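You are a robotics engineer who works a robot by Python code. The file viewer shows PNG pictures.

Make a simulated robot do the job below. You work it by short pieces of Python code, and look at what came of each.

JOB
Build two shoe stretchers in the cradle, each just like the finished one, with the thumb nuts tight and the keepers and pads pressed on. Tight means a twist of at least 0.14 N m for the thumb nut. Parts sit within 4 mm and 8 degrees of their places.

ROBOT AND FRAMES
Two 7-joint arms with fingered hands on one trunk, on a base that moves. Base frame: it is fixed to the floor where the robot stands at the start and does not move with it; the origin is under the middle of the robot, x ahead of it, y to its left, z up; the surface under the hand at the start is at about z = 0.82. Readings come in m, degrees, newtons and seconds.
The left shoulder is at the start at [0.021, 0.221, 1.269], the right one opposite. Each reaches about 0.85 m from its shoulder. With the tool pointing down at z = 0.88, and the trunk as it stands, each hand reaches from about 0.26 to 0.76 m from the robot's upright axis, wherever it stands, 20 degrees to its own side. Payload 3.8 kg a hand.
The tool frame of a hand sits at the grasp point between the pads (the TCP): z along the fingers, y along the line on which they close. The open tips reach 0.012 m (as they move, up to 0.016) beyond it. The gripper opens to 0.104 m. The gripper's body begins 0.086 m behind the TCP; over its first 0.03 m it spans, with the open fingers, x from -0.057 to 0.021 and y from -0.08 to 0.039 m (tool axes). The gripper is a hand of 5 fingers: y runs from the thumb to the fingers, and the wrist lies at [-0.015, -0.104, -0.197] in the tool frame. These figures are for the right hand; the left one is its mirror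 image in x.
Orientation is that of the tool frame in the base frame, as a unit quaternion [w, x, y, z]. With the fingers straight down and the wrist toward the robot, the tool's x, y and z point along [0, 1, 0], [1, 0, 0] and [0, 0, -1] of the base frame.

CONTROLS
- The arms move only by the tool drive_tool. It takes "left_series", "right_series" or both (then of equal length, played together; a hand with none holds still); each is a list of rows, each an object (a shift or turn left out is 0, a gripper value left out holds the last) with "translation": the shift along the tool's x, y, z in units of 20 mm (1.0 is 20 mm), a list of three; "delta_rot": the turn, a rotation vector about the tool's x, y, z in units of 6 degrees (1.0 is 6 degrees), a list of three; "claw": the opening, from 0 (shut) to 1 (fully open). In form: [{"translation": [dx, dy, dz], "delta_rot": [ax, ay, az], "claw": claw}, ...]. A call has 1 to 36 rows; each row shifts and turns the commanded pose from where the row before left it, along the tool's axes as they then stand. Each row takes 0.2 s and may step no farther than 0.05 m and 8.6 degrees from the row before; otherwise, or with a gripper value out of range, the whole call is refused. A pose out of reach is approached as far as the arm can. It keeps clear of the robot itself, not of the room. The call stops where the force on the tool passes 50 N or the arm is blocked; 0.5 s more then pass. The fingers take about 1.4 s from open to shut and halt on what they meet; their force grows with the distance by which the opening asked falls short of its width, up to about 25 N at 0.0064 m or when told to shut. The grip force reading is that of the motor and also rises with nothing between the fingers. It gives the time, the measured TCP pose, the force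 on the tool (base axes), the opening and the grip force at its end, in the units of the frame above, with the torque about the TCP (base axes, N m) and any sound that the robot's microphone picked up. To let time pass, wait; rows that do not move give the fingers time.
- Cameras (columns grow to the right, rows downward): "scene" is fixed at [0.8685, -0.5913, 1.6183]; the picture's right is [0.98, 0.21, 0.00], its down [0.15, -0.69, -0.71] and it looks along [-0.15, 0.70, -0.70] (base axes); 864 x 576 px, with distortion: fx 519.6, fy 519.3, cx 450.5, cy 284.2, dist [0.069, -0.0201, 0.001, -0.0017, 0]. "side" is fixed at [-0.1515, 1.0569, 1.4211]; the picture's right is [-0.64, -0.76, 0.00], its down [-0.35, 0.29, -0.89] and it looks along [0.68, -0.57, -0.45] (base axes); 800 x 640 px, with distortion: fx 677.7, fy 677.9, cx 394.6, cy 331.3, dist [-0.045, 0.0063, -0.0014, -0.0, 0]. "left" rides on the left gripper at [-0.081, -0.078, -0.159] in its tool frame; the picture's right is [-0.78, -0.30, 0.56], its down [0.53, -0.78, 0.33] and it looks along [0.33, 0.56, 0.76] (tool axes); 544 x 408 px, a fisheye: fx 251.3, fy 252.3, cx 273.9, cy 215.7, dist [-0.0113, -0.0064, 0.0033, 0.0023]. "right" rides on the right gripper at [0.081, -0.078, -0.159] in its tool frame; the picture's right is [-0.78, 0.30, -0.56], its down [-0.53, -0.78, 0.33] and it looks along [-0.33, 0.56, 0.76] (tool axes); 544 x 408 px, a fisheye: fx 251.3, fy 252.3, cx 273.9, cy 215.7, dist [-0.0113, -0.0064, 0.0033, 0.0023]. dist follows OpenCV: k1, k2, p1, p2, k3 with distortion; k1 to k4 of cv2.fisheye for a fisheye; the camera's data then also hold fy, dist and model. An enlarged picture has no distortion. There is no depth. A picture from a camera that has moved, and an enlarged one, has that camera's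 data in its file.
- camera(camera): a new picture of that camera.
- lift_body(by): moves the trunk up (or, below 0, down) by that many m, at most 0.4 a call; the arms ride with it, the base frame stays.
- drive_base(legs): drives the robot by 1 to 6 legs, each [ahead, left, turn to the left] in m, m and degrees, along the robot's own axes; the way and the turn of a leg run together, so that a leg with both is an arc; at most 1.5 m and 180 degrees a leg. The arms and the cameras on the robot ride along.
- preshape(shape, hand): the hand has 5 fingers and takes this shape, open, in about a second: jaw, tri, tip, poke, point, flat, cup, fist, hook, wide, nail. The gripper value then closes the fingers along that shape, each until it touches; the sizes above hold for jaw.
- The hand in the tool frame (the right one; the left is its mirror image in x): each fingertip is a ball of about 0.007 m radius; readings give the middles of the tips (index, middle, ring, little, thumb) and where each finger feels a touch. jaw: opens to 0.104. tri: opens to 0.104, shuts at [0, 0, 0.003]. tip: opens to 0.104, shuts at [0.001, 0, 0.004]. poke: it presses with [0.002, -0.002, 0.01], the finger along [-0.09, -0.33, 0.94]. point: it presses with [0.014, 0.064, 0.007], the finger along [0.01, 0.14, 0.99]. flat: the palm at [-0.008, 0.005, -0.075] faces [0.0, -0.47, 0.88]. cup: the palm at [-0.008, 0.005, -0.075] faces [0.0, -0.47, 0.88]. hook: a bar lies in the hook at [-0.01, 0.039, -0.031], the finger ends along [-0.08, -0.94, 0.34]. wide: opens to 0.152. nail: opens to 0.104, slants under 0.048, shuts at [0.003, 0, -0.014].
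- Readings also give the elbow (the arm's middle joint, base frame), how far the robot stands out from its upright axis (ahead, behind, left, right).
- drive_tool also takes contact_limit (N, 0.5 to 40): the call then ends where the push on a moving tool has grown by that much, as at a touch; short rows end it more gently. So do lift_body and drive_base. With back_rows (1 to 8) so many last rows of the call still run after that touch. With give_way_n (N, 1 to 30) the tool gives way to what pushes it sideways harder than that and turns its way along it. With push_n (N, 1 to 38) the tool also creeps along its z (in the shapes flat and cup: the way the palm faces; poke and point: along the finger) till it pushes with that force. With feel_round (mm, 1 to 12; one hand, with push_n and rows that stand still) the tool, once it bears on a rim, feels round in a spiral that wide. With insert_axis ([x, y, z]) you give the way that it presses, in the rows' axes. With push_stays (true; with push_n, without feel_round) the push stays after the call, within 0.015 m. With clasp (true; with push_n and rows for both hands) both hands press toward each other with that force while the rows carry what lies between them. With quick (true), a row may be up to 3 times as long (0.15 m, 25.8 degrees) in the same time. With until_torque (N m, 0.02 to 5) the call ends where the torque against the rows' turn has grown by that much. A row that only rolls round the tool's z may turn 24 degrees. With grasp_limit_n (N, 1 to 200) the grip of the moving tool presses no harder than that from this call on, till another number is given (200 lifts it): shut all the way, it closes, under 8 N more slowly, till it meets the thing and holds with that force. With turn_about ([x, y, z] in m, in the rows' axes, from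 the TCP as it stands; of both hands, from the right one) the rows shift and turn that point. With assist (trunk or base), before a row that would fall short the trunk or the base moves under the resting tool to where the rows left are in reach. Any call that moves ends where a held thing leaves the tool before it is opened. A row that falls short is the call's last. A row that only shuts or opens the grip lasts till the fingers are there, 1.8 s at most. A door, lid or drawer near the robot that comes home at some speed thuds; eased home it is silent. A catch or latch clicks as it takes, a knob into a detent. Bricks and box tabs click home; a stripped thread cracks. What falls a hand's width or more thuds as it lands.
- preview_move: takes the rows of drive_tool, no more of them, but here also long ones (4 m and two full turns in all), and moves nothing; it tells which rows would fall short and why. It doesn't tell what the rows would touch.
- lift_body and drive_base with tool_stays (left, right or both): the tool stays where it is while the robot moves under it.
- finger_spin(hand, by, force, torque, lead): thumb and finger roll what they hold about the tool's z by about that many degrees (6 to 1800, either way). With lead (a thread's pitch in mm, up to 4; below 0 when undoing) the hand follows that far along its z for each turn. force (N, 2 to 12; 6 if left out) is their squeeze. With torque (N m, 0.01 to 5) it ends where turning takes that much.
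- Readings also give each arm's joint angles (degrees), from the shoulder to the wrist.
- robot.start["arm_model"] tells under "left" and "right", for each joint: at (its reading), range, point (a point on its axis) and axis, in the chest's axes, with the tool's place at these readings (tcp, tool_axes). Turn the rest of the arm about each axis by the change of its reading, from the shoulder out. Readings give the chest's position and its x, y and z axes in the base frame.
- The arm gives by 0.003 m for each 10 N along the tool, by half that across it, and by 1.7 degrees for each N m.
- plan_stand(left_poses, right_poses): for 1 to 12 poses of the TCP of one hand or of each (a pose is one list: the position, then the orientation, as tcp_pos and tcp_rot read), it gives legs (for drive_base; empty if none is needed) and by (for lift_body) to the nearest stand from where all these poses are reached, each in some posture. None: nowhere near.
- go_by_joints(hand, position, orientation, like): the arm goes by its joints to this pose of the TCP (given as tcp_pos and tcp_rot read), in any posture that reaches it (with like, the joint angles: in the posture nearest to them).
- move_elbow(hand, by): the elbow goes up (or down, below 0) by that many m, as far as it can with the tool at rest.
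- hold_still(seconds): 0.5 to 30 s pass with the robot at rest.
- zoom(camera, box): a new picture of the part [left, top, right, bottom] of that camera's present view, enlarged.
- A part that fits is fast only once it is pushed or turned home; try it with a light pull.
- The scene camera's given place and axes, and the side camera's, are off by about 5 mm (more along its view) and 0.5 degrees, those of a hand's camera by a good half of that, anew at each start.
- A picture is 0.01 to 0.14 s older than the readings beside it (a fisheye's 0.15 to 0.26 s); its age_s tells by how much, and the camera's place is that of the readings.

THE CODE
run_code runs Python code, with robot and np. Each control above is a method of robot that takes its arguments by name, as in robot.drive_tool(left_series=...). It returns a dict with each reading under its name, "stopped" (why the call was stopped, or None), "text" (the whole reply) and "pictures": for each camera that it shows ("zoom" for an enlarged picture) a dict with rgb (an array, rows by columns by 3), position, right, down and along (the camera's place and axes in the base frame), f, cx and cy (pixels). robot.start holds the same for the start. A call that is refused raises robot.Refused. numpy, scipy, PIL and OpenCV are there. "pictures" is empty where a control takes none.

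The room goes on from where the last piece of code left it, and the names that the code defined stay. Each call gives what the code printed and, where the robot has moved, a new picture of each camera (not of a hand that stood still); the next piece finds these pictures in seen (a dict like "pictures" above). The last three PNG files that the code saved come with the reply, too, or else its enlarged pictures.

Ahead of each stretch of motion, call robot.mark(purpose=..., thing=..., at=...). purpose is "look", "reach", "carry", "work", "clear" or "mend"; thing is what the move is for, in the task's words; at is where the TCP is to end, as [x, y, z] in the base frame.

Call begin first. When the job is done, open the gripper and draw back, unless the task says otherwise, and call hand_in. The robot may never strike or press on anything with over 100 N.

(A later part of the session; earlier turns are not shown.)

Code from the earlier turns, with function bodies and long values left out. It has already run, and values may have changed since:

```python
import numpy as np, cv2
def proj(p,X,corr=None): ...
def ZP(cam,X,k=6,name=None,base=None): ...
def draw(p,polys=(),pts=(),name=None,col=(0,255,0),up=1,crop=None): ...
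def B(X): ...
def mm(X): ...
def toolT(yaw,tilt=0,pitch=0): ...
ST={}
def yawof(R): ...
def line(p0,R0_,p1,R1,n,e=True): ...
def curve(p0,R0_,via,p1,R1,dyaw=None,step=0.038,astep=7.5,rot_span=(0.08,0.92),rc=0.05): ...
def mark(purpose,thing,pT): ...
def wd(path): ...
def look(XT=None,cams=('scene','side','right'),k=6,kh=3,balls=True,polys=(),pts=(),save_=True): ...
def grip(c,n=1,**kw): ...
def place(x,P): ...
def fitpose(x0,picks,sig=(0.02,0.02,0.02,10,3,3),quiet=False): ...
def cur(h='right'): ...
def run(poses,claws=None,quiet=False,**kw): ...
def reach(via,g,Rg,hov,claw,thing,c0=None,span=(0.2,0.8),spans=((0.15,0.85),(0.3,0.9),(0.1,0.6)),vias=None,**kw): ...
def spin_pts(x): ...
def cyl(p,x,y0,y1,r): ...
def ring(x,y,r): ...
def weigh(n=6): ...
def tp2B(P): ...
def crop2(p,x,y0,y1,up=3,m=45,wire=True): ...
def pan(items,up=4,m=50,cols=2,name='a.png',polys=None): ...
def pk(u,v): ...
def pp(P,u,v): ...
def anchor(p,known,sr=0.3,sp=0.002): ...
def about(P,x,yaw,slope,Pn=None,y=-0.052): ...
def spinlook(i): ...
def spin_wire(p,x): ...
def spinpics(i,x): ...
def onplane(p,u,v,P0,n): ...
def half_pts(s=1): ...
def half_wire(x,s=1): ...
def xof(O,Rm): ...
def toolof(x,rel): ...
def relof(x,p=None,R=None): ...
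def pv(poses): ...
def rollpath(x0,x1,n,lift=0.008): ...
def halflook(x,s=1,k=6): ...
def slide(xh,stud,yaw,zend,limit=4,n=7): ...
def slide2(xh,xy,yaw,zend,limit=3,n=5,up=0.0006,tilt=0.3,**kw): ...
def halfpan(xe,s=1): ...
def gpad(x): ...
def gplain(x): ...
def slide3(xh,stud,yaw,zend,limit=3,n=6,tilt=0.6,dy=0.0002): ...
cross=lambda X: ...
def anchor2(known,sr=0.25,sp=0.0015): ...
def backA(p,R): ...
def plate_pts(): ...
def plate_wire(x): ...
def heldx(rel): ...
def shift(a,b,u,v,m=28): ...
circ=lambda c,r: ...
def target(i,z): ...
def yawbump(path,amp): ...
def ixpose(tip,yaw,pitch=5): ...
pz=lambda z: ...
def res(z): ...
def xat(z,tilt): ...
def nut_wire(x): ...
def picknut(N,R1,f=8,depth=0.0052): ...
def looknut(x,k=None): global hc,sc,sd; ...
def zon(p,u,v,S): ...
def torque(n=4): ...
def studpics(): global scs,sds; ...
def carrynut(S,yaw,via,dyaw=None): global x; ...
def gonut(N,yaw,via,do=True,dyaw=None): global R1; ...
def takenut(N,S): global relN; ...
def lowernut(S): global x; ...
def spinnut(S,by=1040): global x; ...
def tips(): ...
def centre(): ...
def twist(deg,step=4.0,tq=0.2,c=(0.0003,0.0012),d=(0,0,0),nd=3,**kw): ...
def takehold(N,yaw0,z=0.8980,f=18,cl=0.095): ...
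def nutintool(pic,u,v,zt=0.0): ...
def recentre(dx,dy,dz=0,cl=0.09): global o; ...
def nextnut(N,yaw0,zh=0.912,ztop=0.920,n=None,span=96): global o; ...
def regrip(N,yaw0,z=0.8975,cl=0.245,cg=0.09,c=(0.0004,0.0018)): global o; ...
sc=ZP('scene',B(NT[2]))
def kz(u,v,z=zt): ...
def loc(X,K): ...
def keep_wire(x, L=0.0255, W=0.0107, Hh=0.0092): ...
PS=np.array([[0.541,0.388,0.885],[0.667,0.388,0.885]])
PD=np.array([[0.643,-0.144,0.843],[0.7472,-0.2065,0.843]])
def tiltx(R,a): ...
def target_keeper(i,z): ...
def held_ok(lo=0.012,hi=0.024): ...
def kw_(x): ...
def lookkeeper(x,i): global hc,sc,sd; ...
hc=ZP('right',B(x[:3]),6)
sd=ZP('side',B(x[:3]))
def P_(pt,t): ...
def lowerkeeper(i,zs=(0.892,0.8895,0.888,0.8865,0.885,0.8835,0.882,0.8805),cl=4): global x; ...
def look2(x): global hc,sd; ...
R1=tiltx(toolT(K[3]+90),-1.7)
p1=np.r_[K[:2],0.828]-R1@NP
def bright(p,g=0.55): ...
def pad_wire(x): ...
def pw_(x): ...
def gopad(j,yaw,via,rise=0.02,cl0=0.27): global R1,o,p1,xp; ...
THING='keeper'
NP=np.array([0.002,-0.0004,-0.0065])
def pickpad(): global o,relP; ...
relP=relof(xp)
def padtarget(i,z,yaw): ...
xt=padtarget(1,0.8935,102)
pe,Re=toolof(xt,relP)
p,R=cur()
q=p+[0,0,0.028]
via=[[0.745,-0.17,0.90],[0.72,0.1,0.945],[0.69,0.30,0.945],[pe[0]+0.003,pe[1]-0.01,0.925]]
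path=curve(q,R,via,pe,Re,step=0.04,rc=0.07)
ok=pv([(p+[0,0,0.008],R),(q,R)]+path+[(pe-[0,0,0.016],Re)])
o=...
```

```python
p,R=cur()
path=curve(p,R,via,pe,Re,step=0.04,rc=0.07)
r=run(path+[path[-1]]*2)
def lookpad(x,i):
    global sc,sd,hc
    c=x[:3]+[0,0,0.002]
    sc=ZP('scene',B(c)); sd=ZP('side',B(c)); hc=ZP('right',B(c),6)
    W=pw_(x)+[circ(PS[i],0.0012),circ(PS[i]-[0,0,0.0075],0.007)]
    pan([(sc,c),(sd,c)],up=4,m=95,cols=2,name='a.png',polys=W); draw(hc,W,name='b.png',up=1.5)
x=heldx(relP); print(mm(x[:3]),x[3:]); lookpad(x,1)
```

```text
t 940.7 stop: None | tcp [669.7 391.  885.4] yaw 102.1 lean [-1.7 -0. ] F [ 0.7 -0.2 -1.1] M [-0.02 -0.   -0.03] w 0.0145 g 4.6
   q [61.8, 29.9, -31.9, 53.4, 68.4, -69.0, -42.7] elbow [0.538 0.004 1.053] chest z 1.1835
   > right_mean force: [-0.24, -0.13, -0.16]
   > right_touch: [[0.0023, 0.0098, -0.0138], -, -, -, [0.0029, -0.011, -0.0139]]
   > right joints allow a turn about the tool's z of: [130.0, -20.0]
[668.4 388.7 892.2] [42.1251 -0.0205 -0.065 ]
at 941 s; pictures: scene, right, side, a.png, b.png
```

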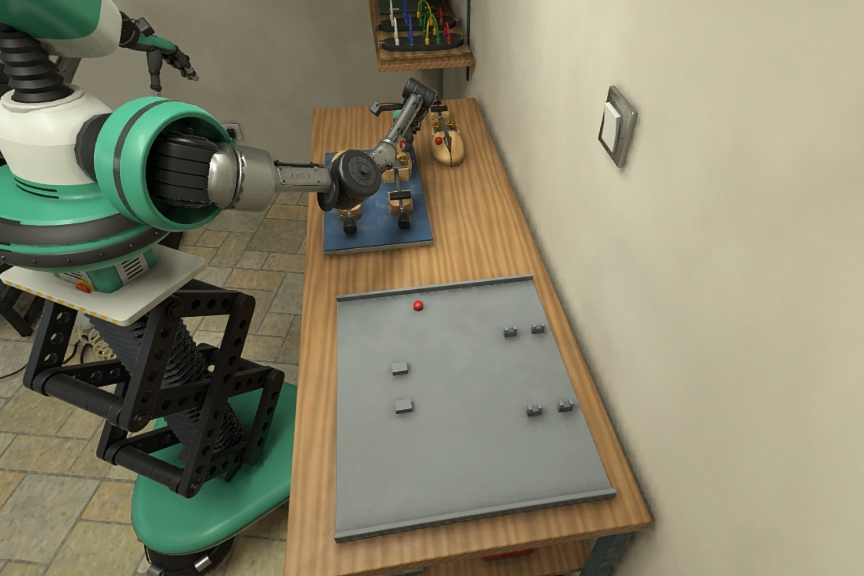

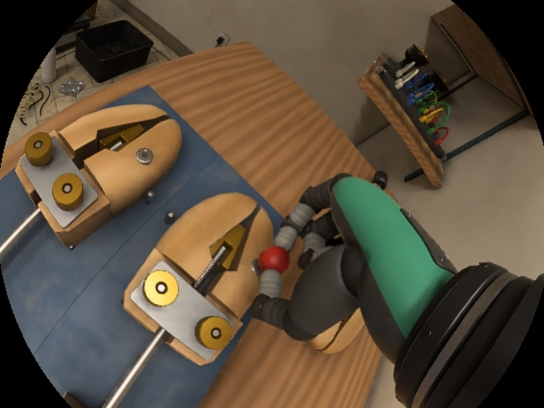

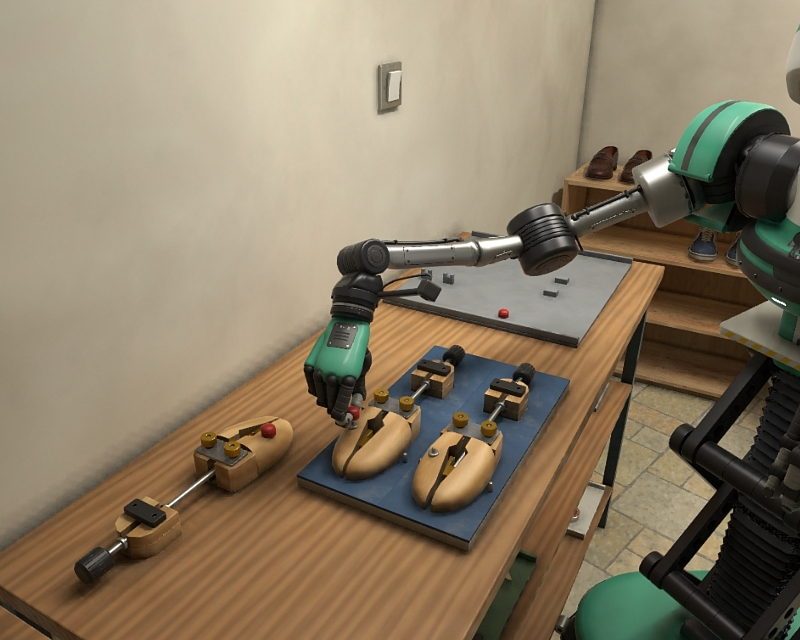

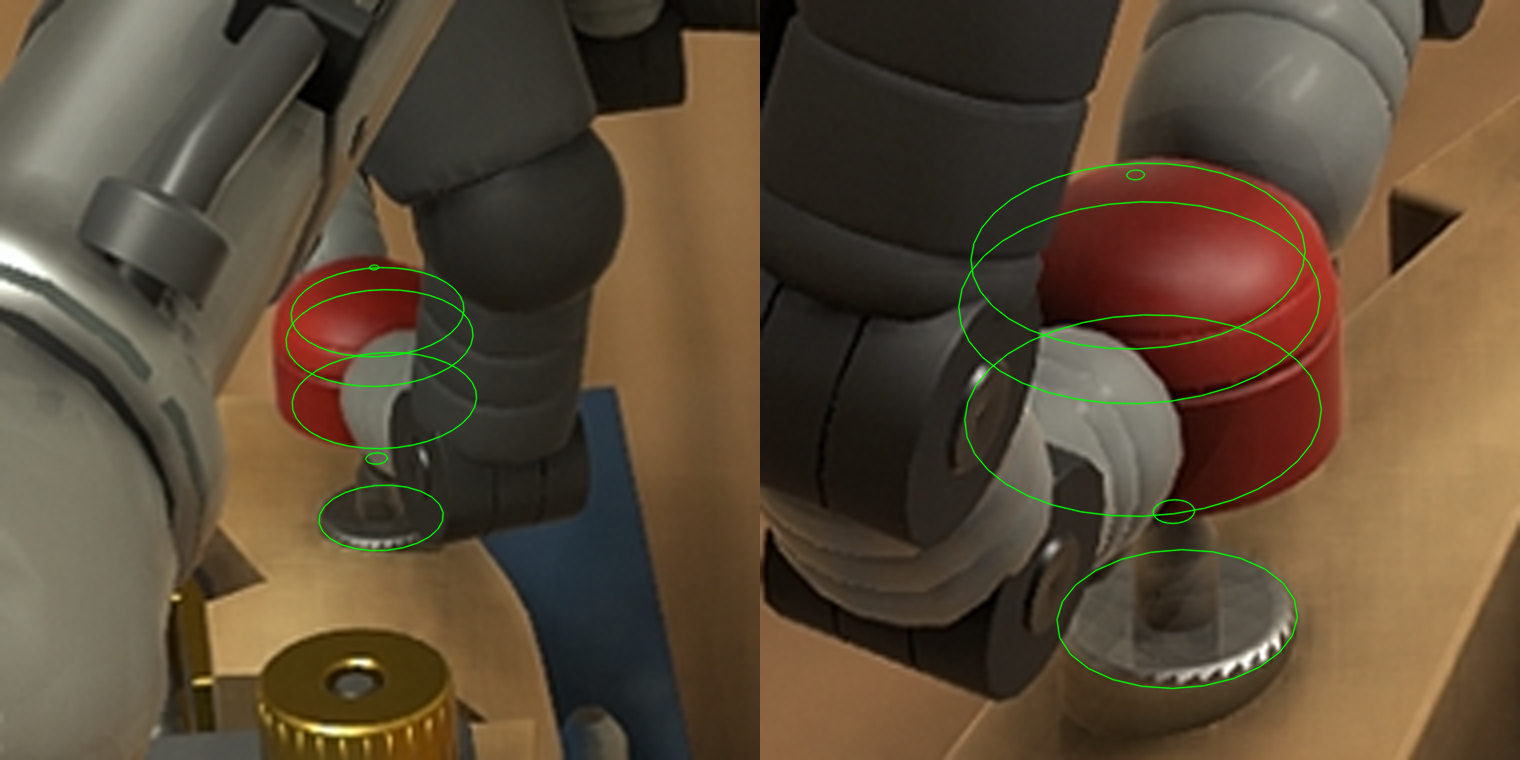

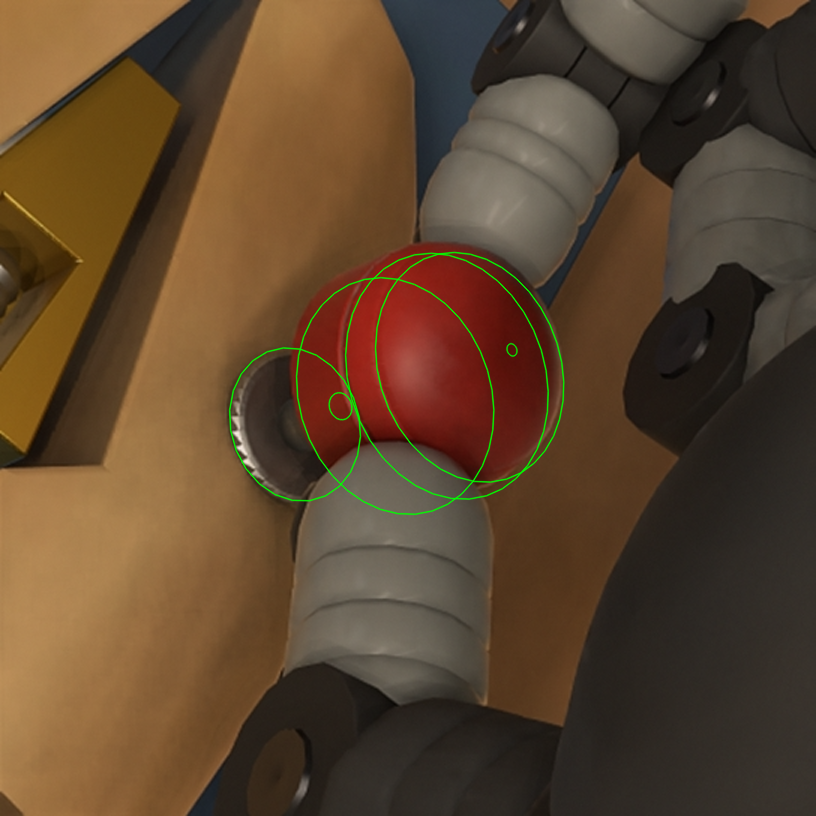

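```python
xf=x.copy(); xf[:3]+=[-0.00155,0.0004,0.0002]; relP=relof(xf)
def lowerpad(i,zs=(0.889,0.8868,0.885,0.8835,0.882,0.8805,0.879),cl=3.5):
    global x
    x=heldx(relP); zs=[z for z in zs if z<x[2]-0.0005]
    r=run([toolof(np.r_[PS[i,:2],z,x[3],0,0],relP) for z in zs],contact_limit=cl)
    x=heldx(relP); print(mm(x[:3]),np.round(x[3:],2)); lookpad(x,i); return r
r=lowerpad(1)
```

```text
t 942.4 stop: None | tcp [669.5 389.8 872.3] yaw 102.1 lean [-1.7  0. ] F [0.8 1.  2.6] M [-0.06  0.03 -0.01] w 0.0146 g 5.2
   q [60.6, 29.9, -31.7, 53.1, 68.5, -67.9, -43.5] elbow [0.536 0.003 1.047] chest z 1.1835
   > right_touch: [[0.0013, 0.0108, -0.0123], -, -, -, [0.0044, -0.0122, -0.0133]]
   > right joints allow a turn about the tool's z of: [130.0, -20.0]
[666.7 388.  879.3] [42.13  0.   -0.02]
at 942 s; pictures: scene, right, side, a.png, b.png
```

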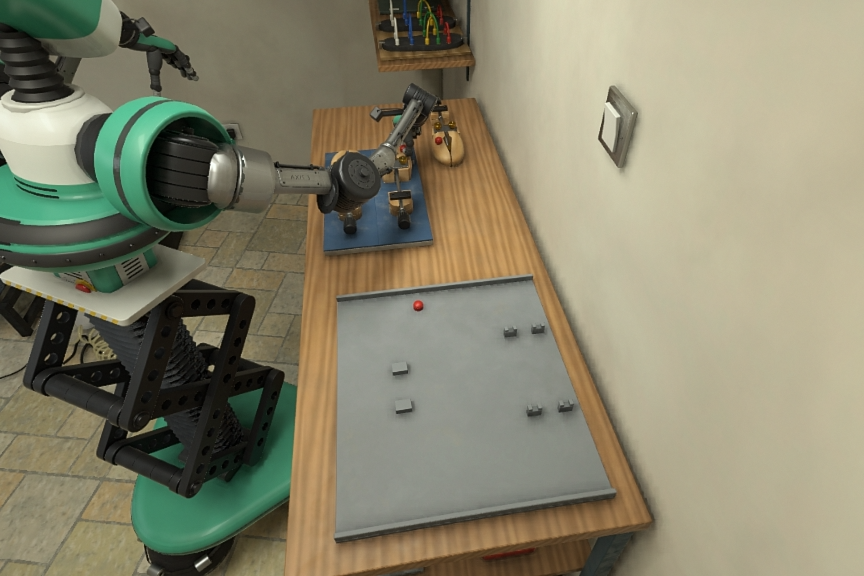

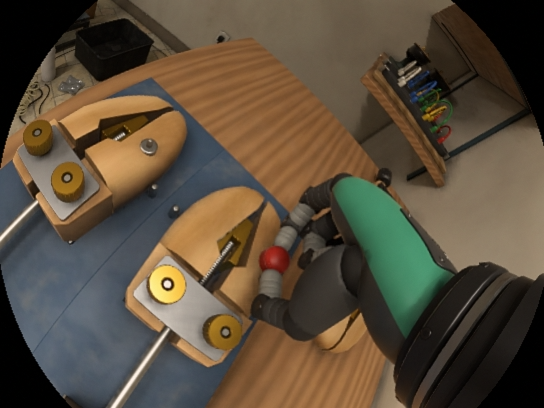

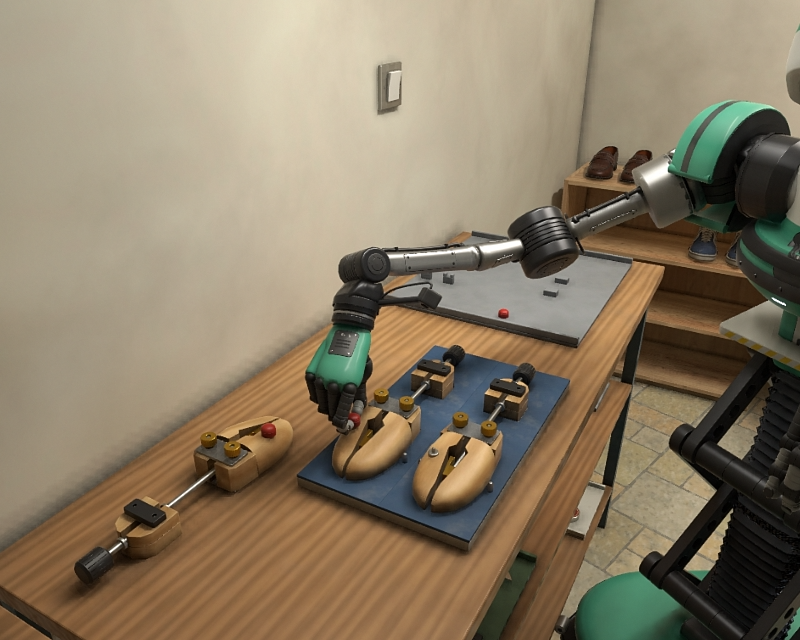

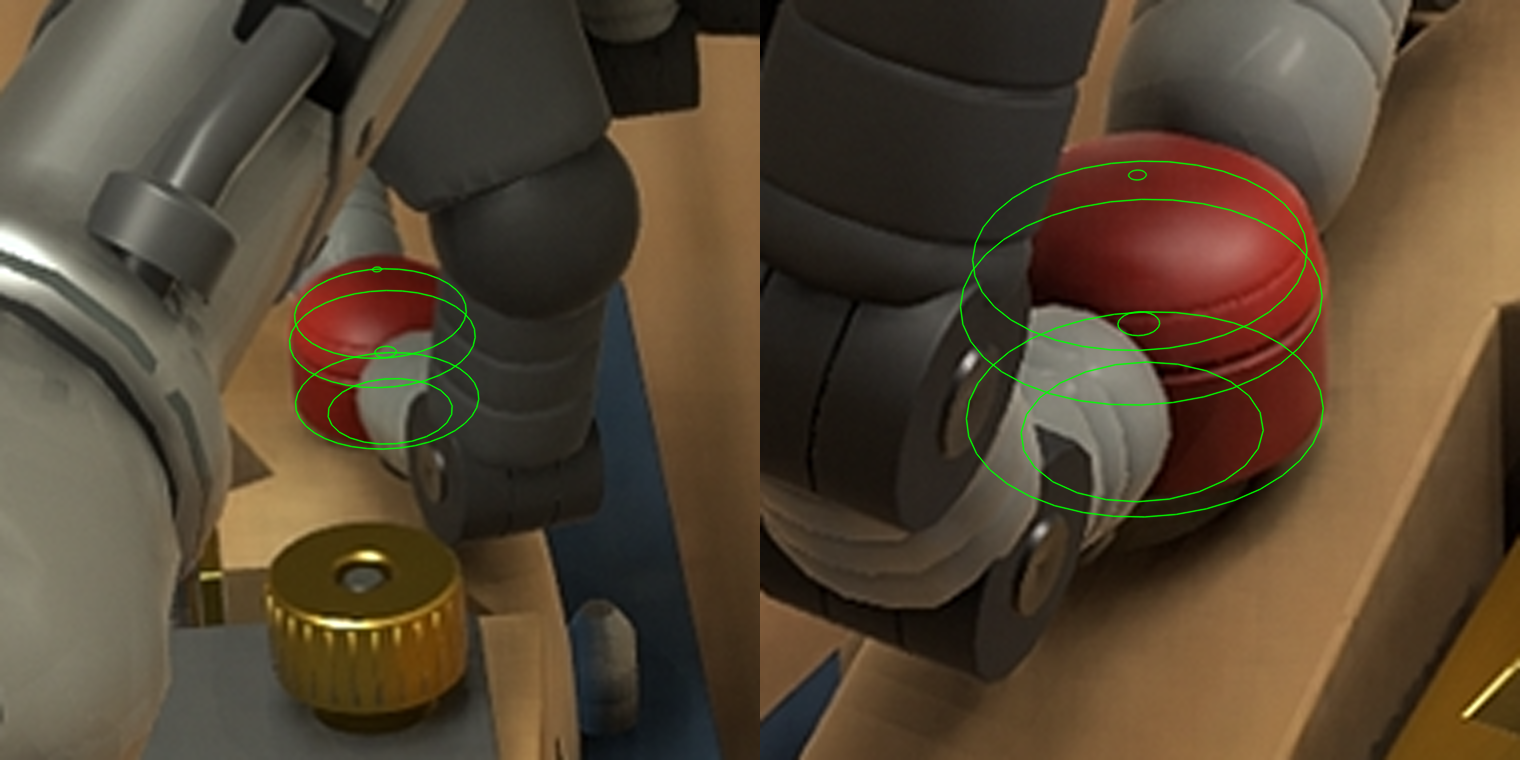

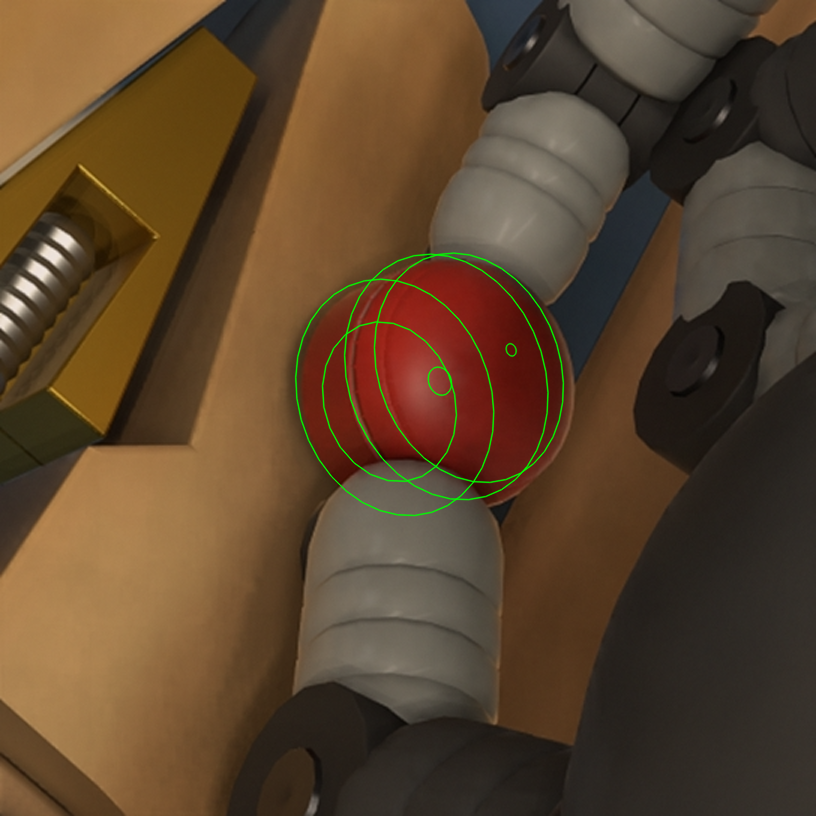

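```python
THING='pad'
def gopad(j,yaw,via,rise=0.02,cl0=0.27,last=(0.004,0.02),do=True):
    global xp,p1,R1,o
    p,R=cur(); xp=np.r_[PD[j,:2],0.828,0,0,0]
    R1=tiltx(toolT(yaw),-1.9); p1=np.r_[PD[j,:2],0.828]-R1@NP; ph=p1+[0,0,0.022]
    q=p+[0,0,rise]
    path=[(p+[0,0,0.004],R),(p+[0,0,0.013],R),(q,R)]+curve(q,R,[p+[0.002,-0.015,rise+0.025]]+via+[[ph[0]+last[0],ph[1]+last[1],0.89]],ph,R1,step=0.045,rc=0.07)
    ok=pv(path+[(p1,R1)]); print(len(path),wd(path+[(p1,R1)]))
    if ok and do:
        mark('clear',THING,q)
        r=run([(p+[0,0,0.0008],R)]*2,[cl0,cl0])
        mark('reach','pad',p1)
        r=run(path+[path[-1]]*2,[cl0,cl0]+[0.29]*len(path),grasp_limit_n=5)
        o=look(xp[:3]+[0,0,0.01],cams=('scene','side','right'),kh=5,polys=pad_wire(xp))
gopad(0,28,[[0.68,0.25,0.935],[0.68,0.0,0.925]],rise=0.028,cl0=0.25,last=(0.008,0.015))
```

```text
preview(22): every row is in reach
20 [0.58 0.58 0.58 0.57 0.56 0.53 0.5  0.47 0.44 0.41 0.38 0.36 0.34 0.32 0.3  0.29 0.29 0.29 0.29 0.3  0.31]
t 943.9 stop: None | tcp [669.5 389.8 873.2] yaw 102.1 lean [-1.7  0. ] F [-0.1  0.6  2.8] M [-0.07  0.03 -0.01] w 0.0275 g 0.0
   q [60.7, 29.8, -31.8, 53.0, 68.4, -68.0, -43.5] elbow [0.536 0.003 1.047] chest z 1.1835
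   > right_touch: [-, -, -, -, [0.0081, -0.0261, -0.0077]]
   > right joints allow a turn about the tool's z of: [130.0, -20.0]
t 948.7 stop: None | tcp [ 645.1 -145.1  843.1] yaw 28.0 lean [-1.8  0.1] F [-0.1  0.1  0. ] M [-0.   -0.01 -0.03] w 0.0301 g 0.1
   q [-48.1, 11.1, 59.6, 133.5, 49.7, -60.8, 1.3] elbow [ 0.257 -0.351  1.003] chest z 1.1829
   > right_mean force: [0.24, -0.24, -0.57]
   > right joints allow a turn about the tool's z of: [260.0, -200.0]
at 949 s; pictures: scene, right, side, a.png, b.png, c.png
```

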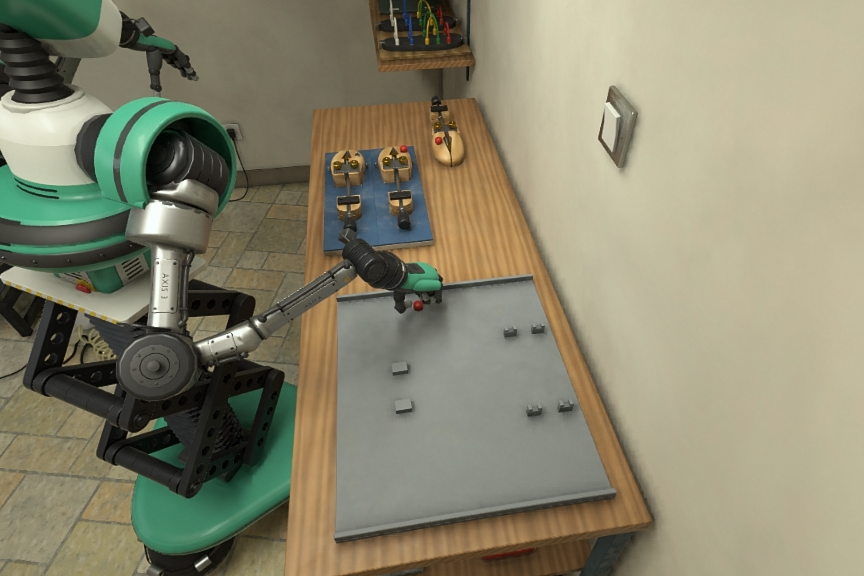

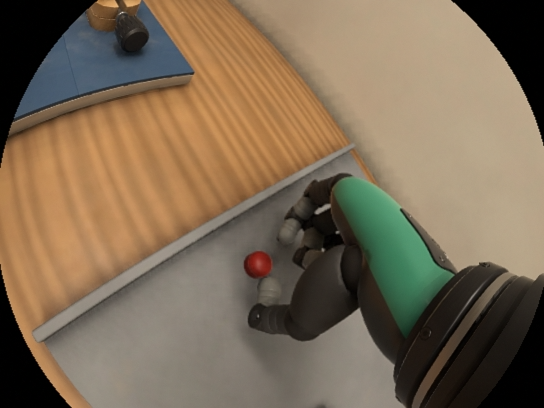

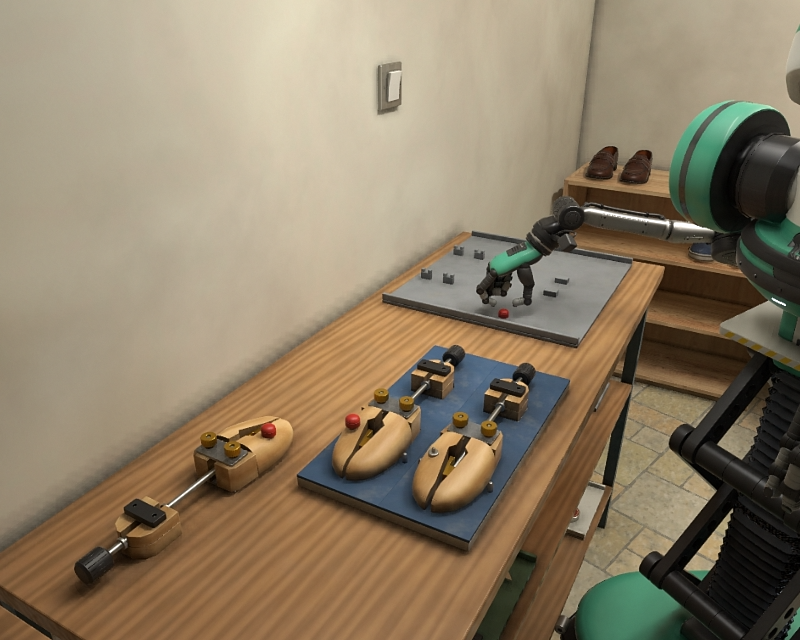

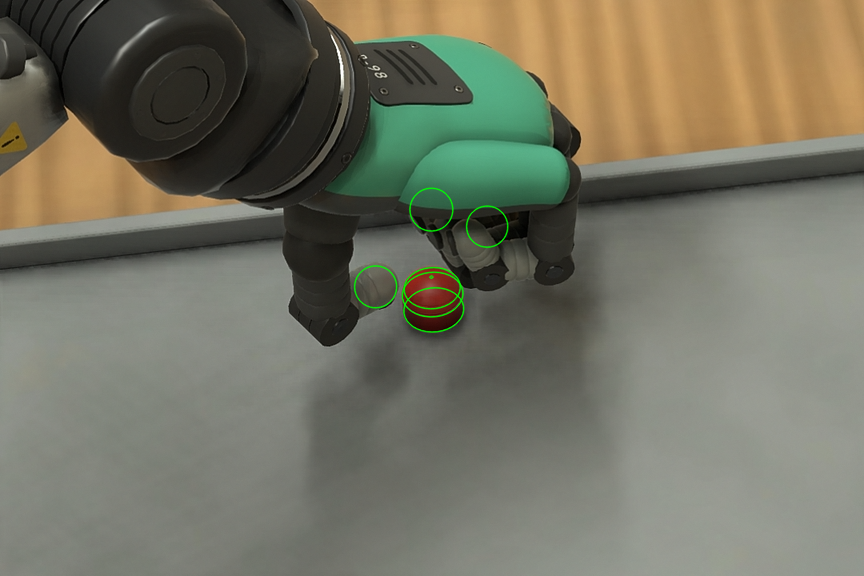

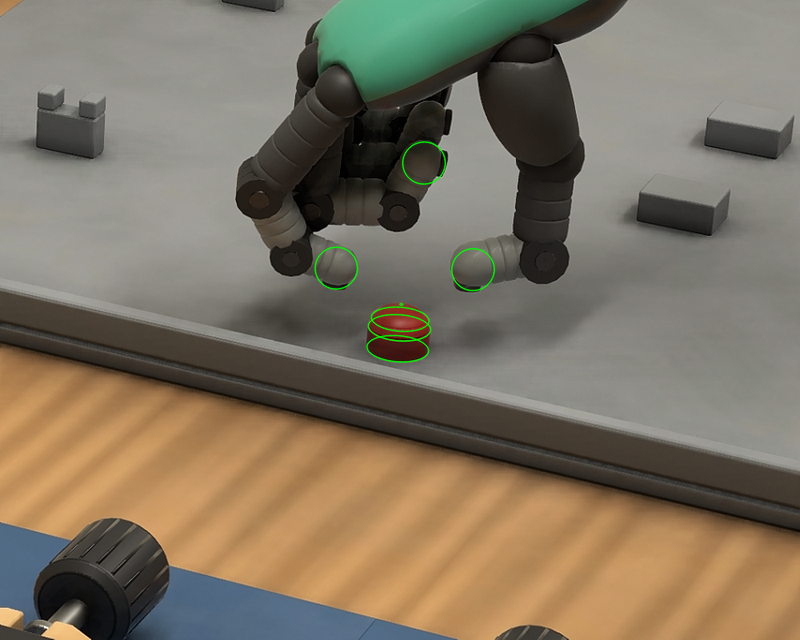

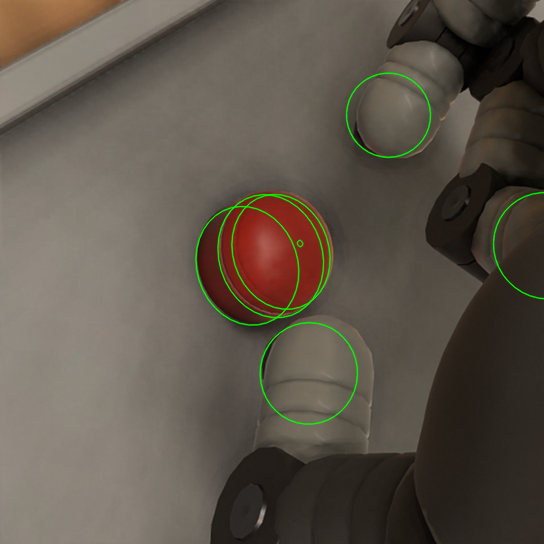

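```python
NP=np.array([0.0027,-0.0004,-0.0065])
pickpad()
if held_ok():
    xt=padtarget(0,0.8935,104); pe,Re=toolof(xt,relP)
    p,R=cur(); q=p+[0,0,0.028]
    via=[[0.655,-0.115,0.90],[0.64,0.10,0.94],[0.57,0.30,0.945],[pe[0]+0.003,pe[1]-0.01,0.925]]
    path=curve(q,R,via,pe,Re,step=0.04,rc=0.07)
    ok=pv([(p+[0,0,0.008],R),(q,R)]+path+[(pe-[0,0,0.016],Re)]); print(len(path),wd(path)); print(mm(np.array([a for a,b in path[-7:]])))
    if ok:
        mark('carry','pad',pe-[0,0,0.014])
        r=run([(p+[0,0,0.004],R),(p+[0,0,0.011],R),(p+[0,0,0.019],R),(q,R)])
        x=heldx(relP); o=look(x[:3]+[0,0,0.008],cams=('side','right'),kh=6,polys=pad_wire(x))
        pan([(o['side'],x[:3]+[0,0,0.008])],up=7,m=70,cols=1,name='c.png',polys=pw_(x))
```

```text
t 950.9 stop: stopped in row 7 (right hand): the force on the tool changed by as much as was asked; the commanded pose now lies on the row's line, as far along as the tool got | tcp [ 644.6 -142.9  822.4] yaw 28.0 lean [-1.9 -0. ] F [0.5 0.1 2. ] M [-0.03  0.02 -0.02] w 0.0296 g 0.1
   q [-47.4, 9.7, 56.2, 131.8, 46.8, -57.7, 0.1] elbow [ 0.252 -0.346  0.997] chest z 1.1829
   > right_touch: [-, -, -, -, [-0.0002, -0.024, -0.007]]
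   > right joints allow a turn about the tool's z of: [260.0, -200.0]
   > stopped in row 7 (right hand): the force on the tool changed by as much as was asked; the commanded pose now lies on the row's line, as far along as the tool got
t 952.4 stop: None | tcp [ 644.7 -142.9  822.1] yaw 28.0 lean [-2. -0.] F [-1.2 -0.1  3.1] M [0.04 0.04 0.01] w 0.0147 g 4.9
   q [-47.3, 9.6, 56.2, 131.7, 46.8, -57.5, 0.0] elbow [ 0.253 -0.346  0.997] chest z 1.183
   > right_mean force: [-0.01, -0.29, 2.23]
   > right_touch: [[0.0035, 0.0105, -0.0125], -, -, -, [0.0017, -0.0112, -0.0124]]
   > right joints allow a turn about the tool's z of: [260.0, -210.0]
[[  3.   14.1 -12.6]
 [  2.8 -17.2 -14.7]]
preview(24): every row is in reach
20 [0.29 0.28 0.28 0.28 0.28 0.28 0.29 0.3  0.31 0.33 0.34 0.36 0.38 0.4  0.43 0.45 0.47 0.49 0.5  0.5 ]
[[581.4 267.9 943.4]
 [570.9 299.3 941.6]
 [561.7 328.4 937.5]
 [553.9 354.1 930.6]
 [547.9 374.6 919.3]
 [544.6 385.6 902.9]
 [543.3 389.7 887.6]]
t 953.7 stop: None | tcp [ 644.3 -142.9  849.8] yaw 28.0 lean [-2. -0.] F [-0.1 -0.1 -0.6] M [-0.04  0.01  0.01] w 0.0148 g 4.5
   q [-48.2, 10.8, 59.9, 134.6, 49.3, -61.1, 1.7] elbow [ 0.254 -0.351  1.002] chest z 1.1829
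   > right_touch: [[0.0029, 0.0108, -0.0147], -, -, -, [0.0021, -0.0113, -0.0146]]
   > right joints allow a turn about the tool's z of: [260.0, -200.0]
at 954 s; pictures: scene, right, side, a.png, b.png, c.png
```

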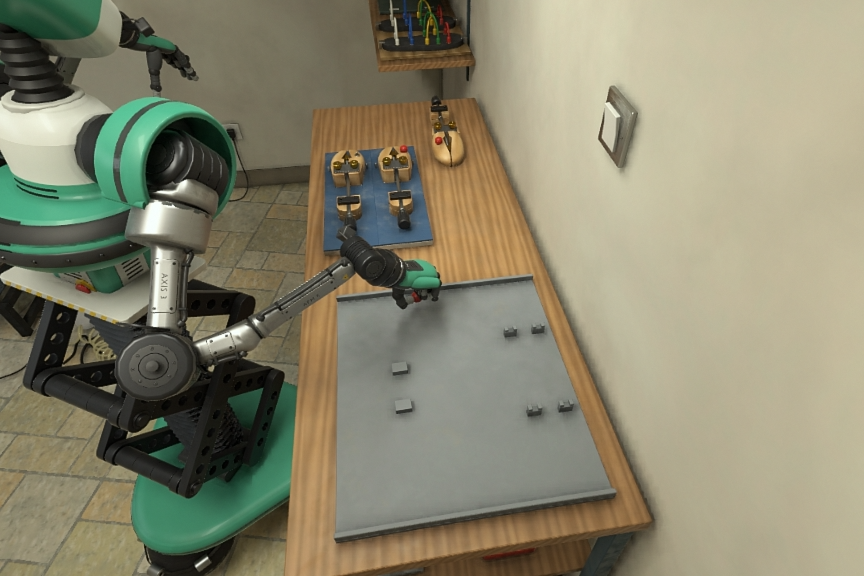

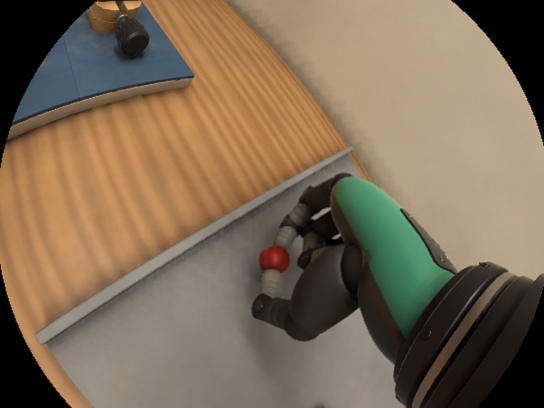

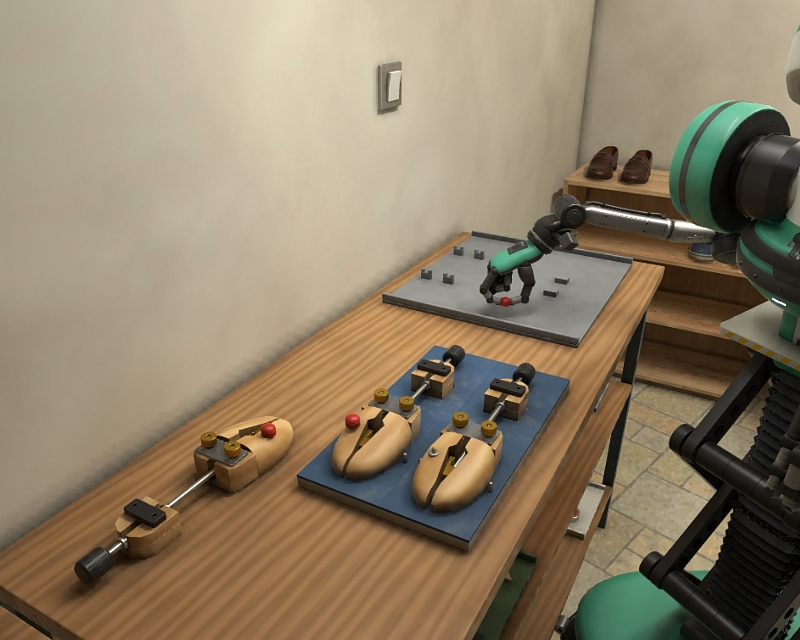

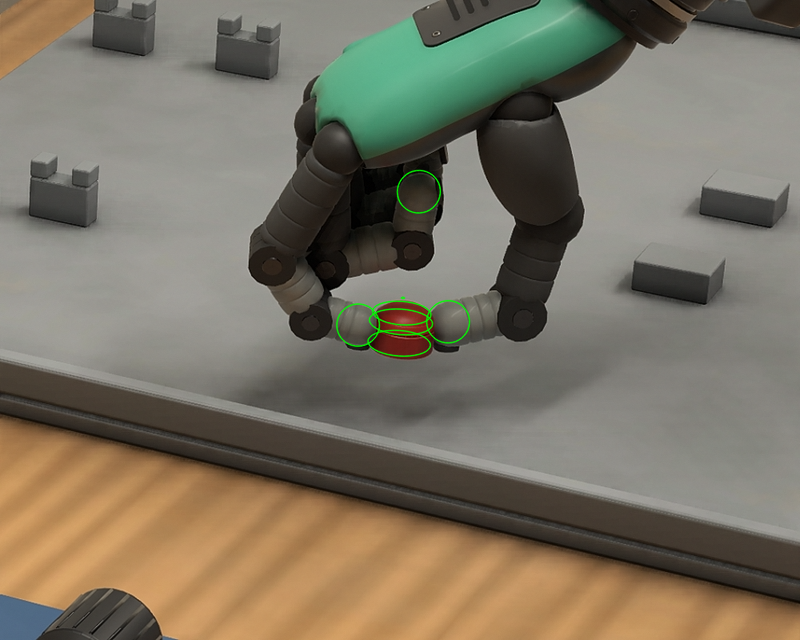

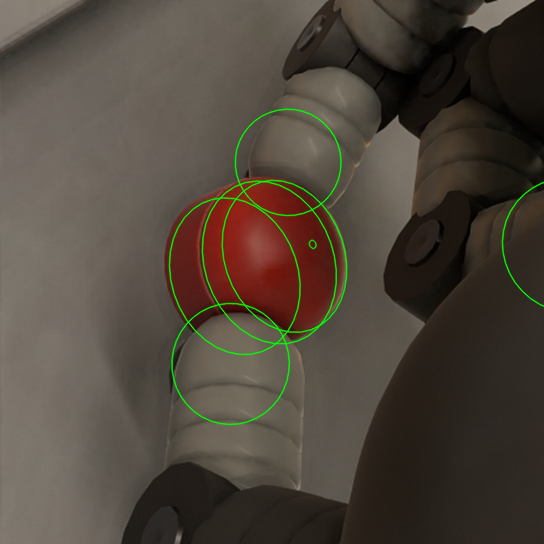

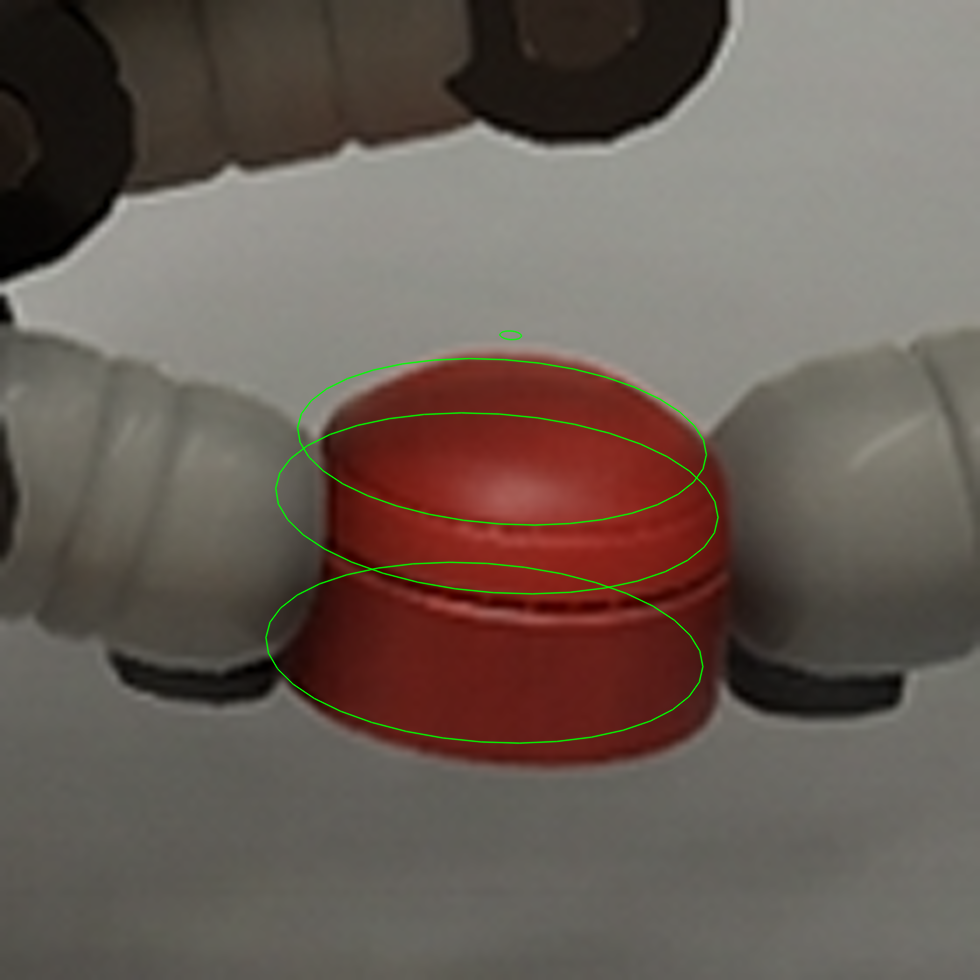

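```python
p,R=cur()
path=curve(p,R,via,pe,Re,step=0.04,rc=0.07)
r=run(path+[path[-1]]*2)
x=heldx(relP); print(mm(x[:3]),x[3:]); lookpad(x,0)
```

```text
t 958.5 stop: None | tcp [543.3 389.6 886.2] yaw 103.9 lean [-2.  0.] F [ 0.3 -0.9 -0.5] M [ 0.    0.   -0.03] w 0.0147 g 5.1
   q [51.2, 34.2, -37.4, 83.6, 62.9, -67.5, -19.5] elbow [ 0.534 -0.034  1.015] chest z 1.1803
   > right_mean force: [-0.22, 0.07, -0.38]
   > right_touch: [[0.0025, 0.01, -0.0143], -, -, -, [0.003, -0.0105, -0.0145]]
   > right joints allow a turn about the tool's z of: [160.0, -70.0]
[542.1 388.6 892.1] [75.866   0.0137 -0.0114]
at 958 s; pictures: scene, right, side, a.png, b.png
```

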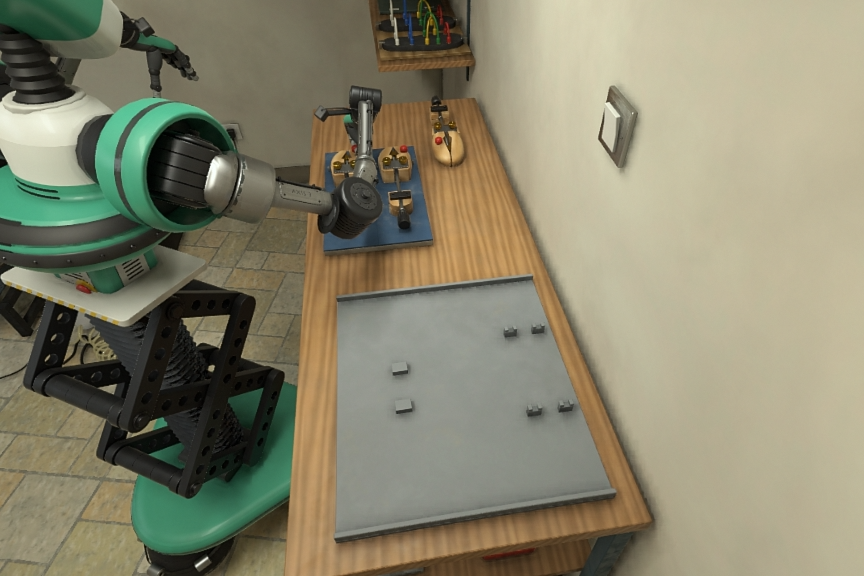

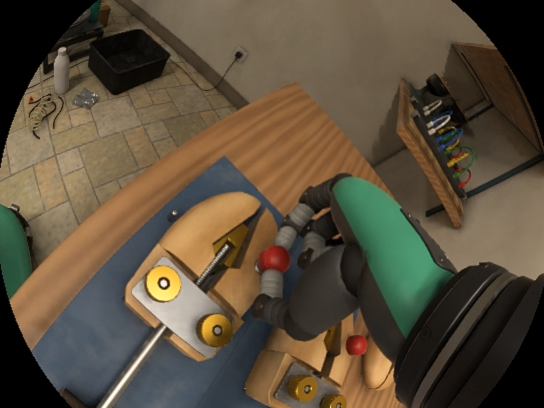

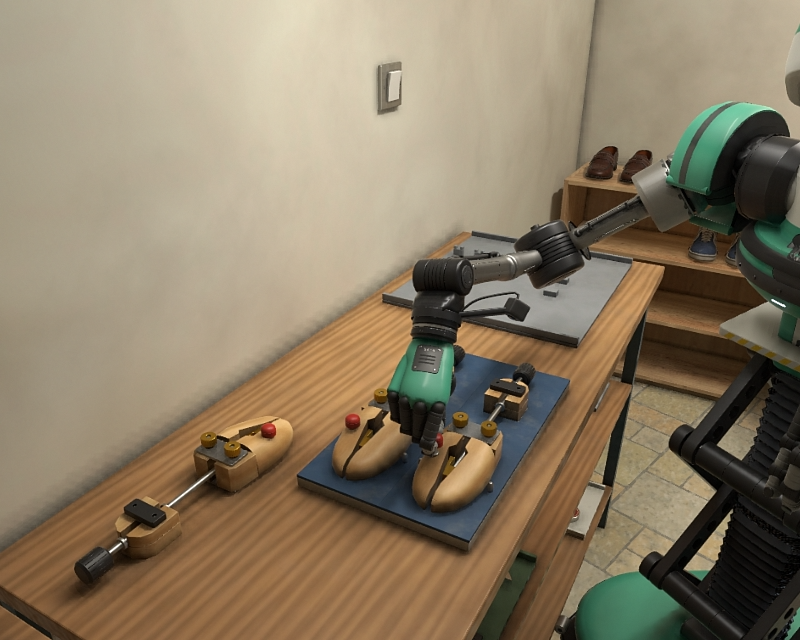

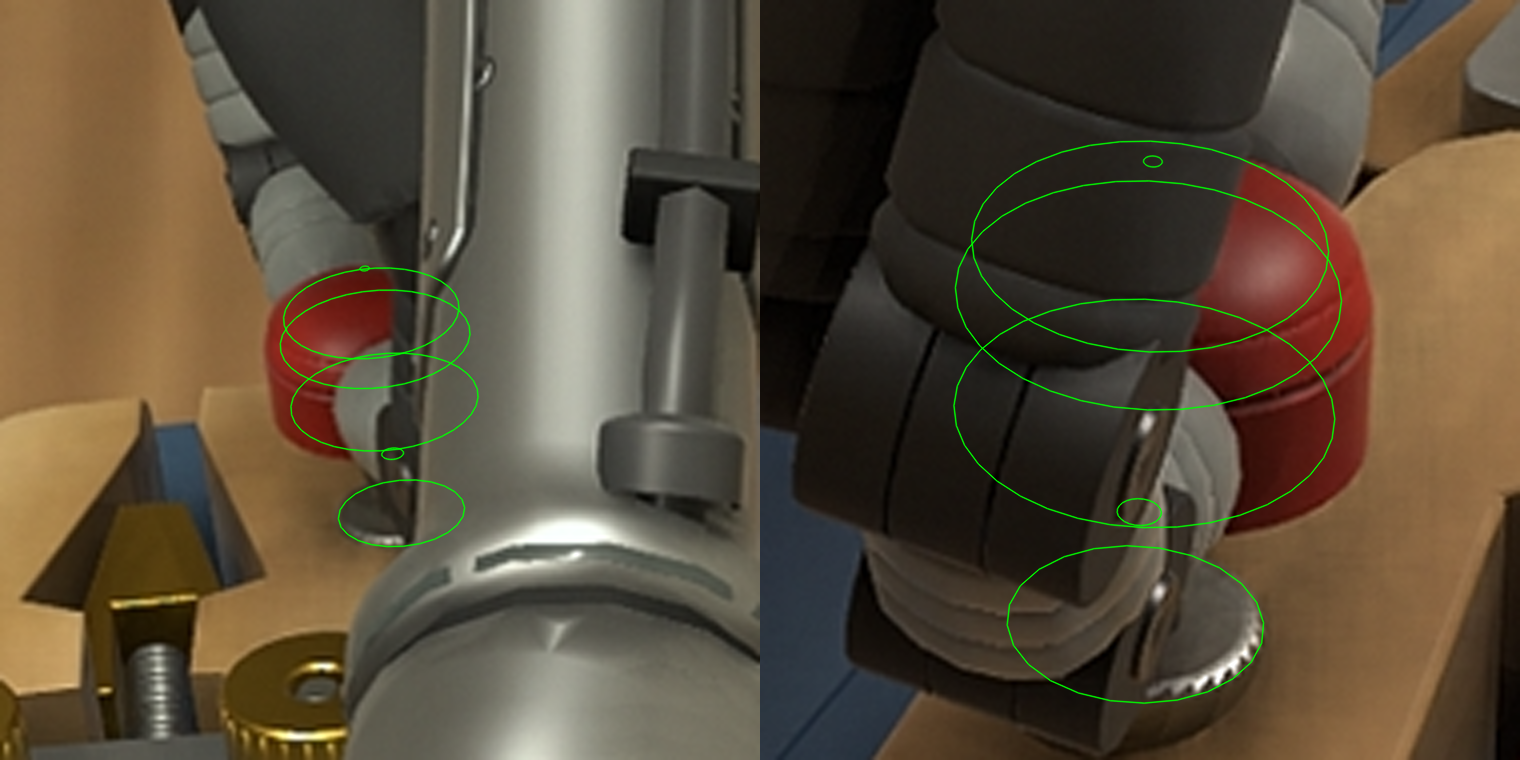

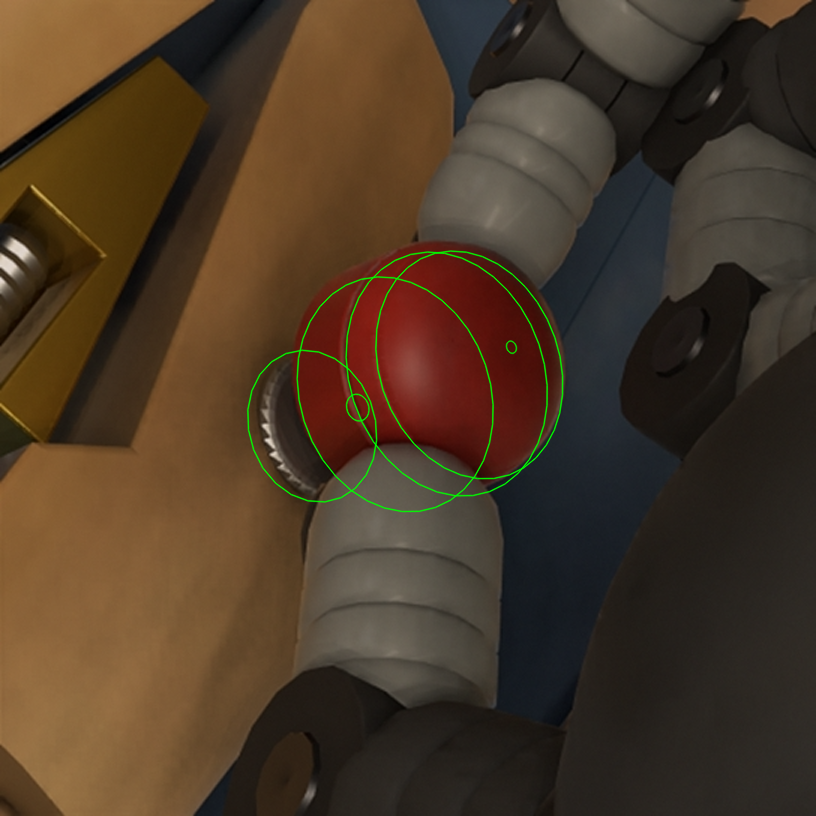

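```python
c=x[:3]+[0,0,0.002]
def off(pic,du,dv,up=4):
    u,v=proj(pic,B(c)); return (pic,np.array([0,0,0.002]),u+du/up,v+dv/up)
xf=fitpose(x,[off(sc,-16,7),off(sd,31,12)],sig=(0.01,0.01,0.01,0.1,0.1,0.1))
assert np.linalg.norm(xf[:3]-x[:3])<0.004
relP=relof(xf)
r=lowerpad(0,zs=(0.889,0.8868,0.885,0.8835,0.882,0.8805,0.8795))
```

```text
pose [540.3 388.2 891.6] [75.87  0.01 -0.01] res [ 0.2 -0.1  0.1  0. ]
t 960.1 stop: None | tcp [545.2 390.4 873.7] yaw 103.8 lean [-2. -0.] F [-0.2  1.9 -0.2] M [-0.01 -0.05  0.  ] w 0.0148 g 4.3
   q [50.3, 34.1, -37.5, 82.7, 62.8, -66.2, -20.5] elbow [ 0.534 -0.036  1.01 ] chest z 1.1803
   > right_touch: [[0.0032, 0.0098, -0.0128], -, -, -, [0.0024, -0.0117, -0.0155]]
   > right joints allow a turn about the tool's z of: [160.0, -60.0]
[542.3 389.1 879.1] [75.84  0.   -0.  ]
at 960 s; pictures: scene, right, side, a.png, b.png
```

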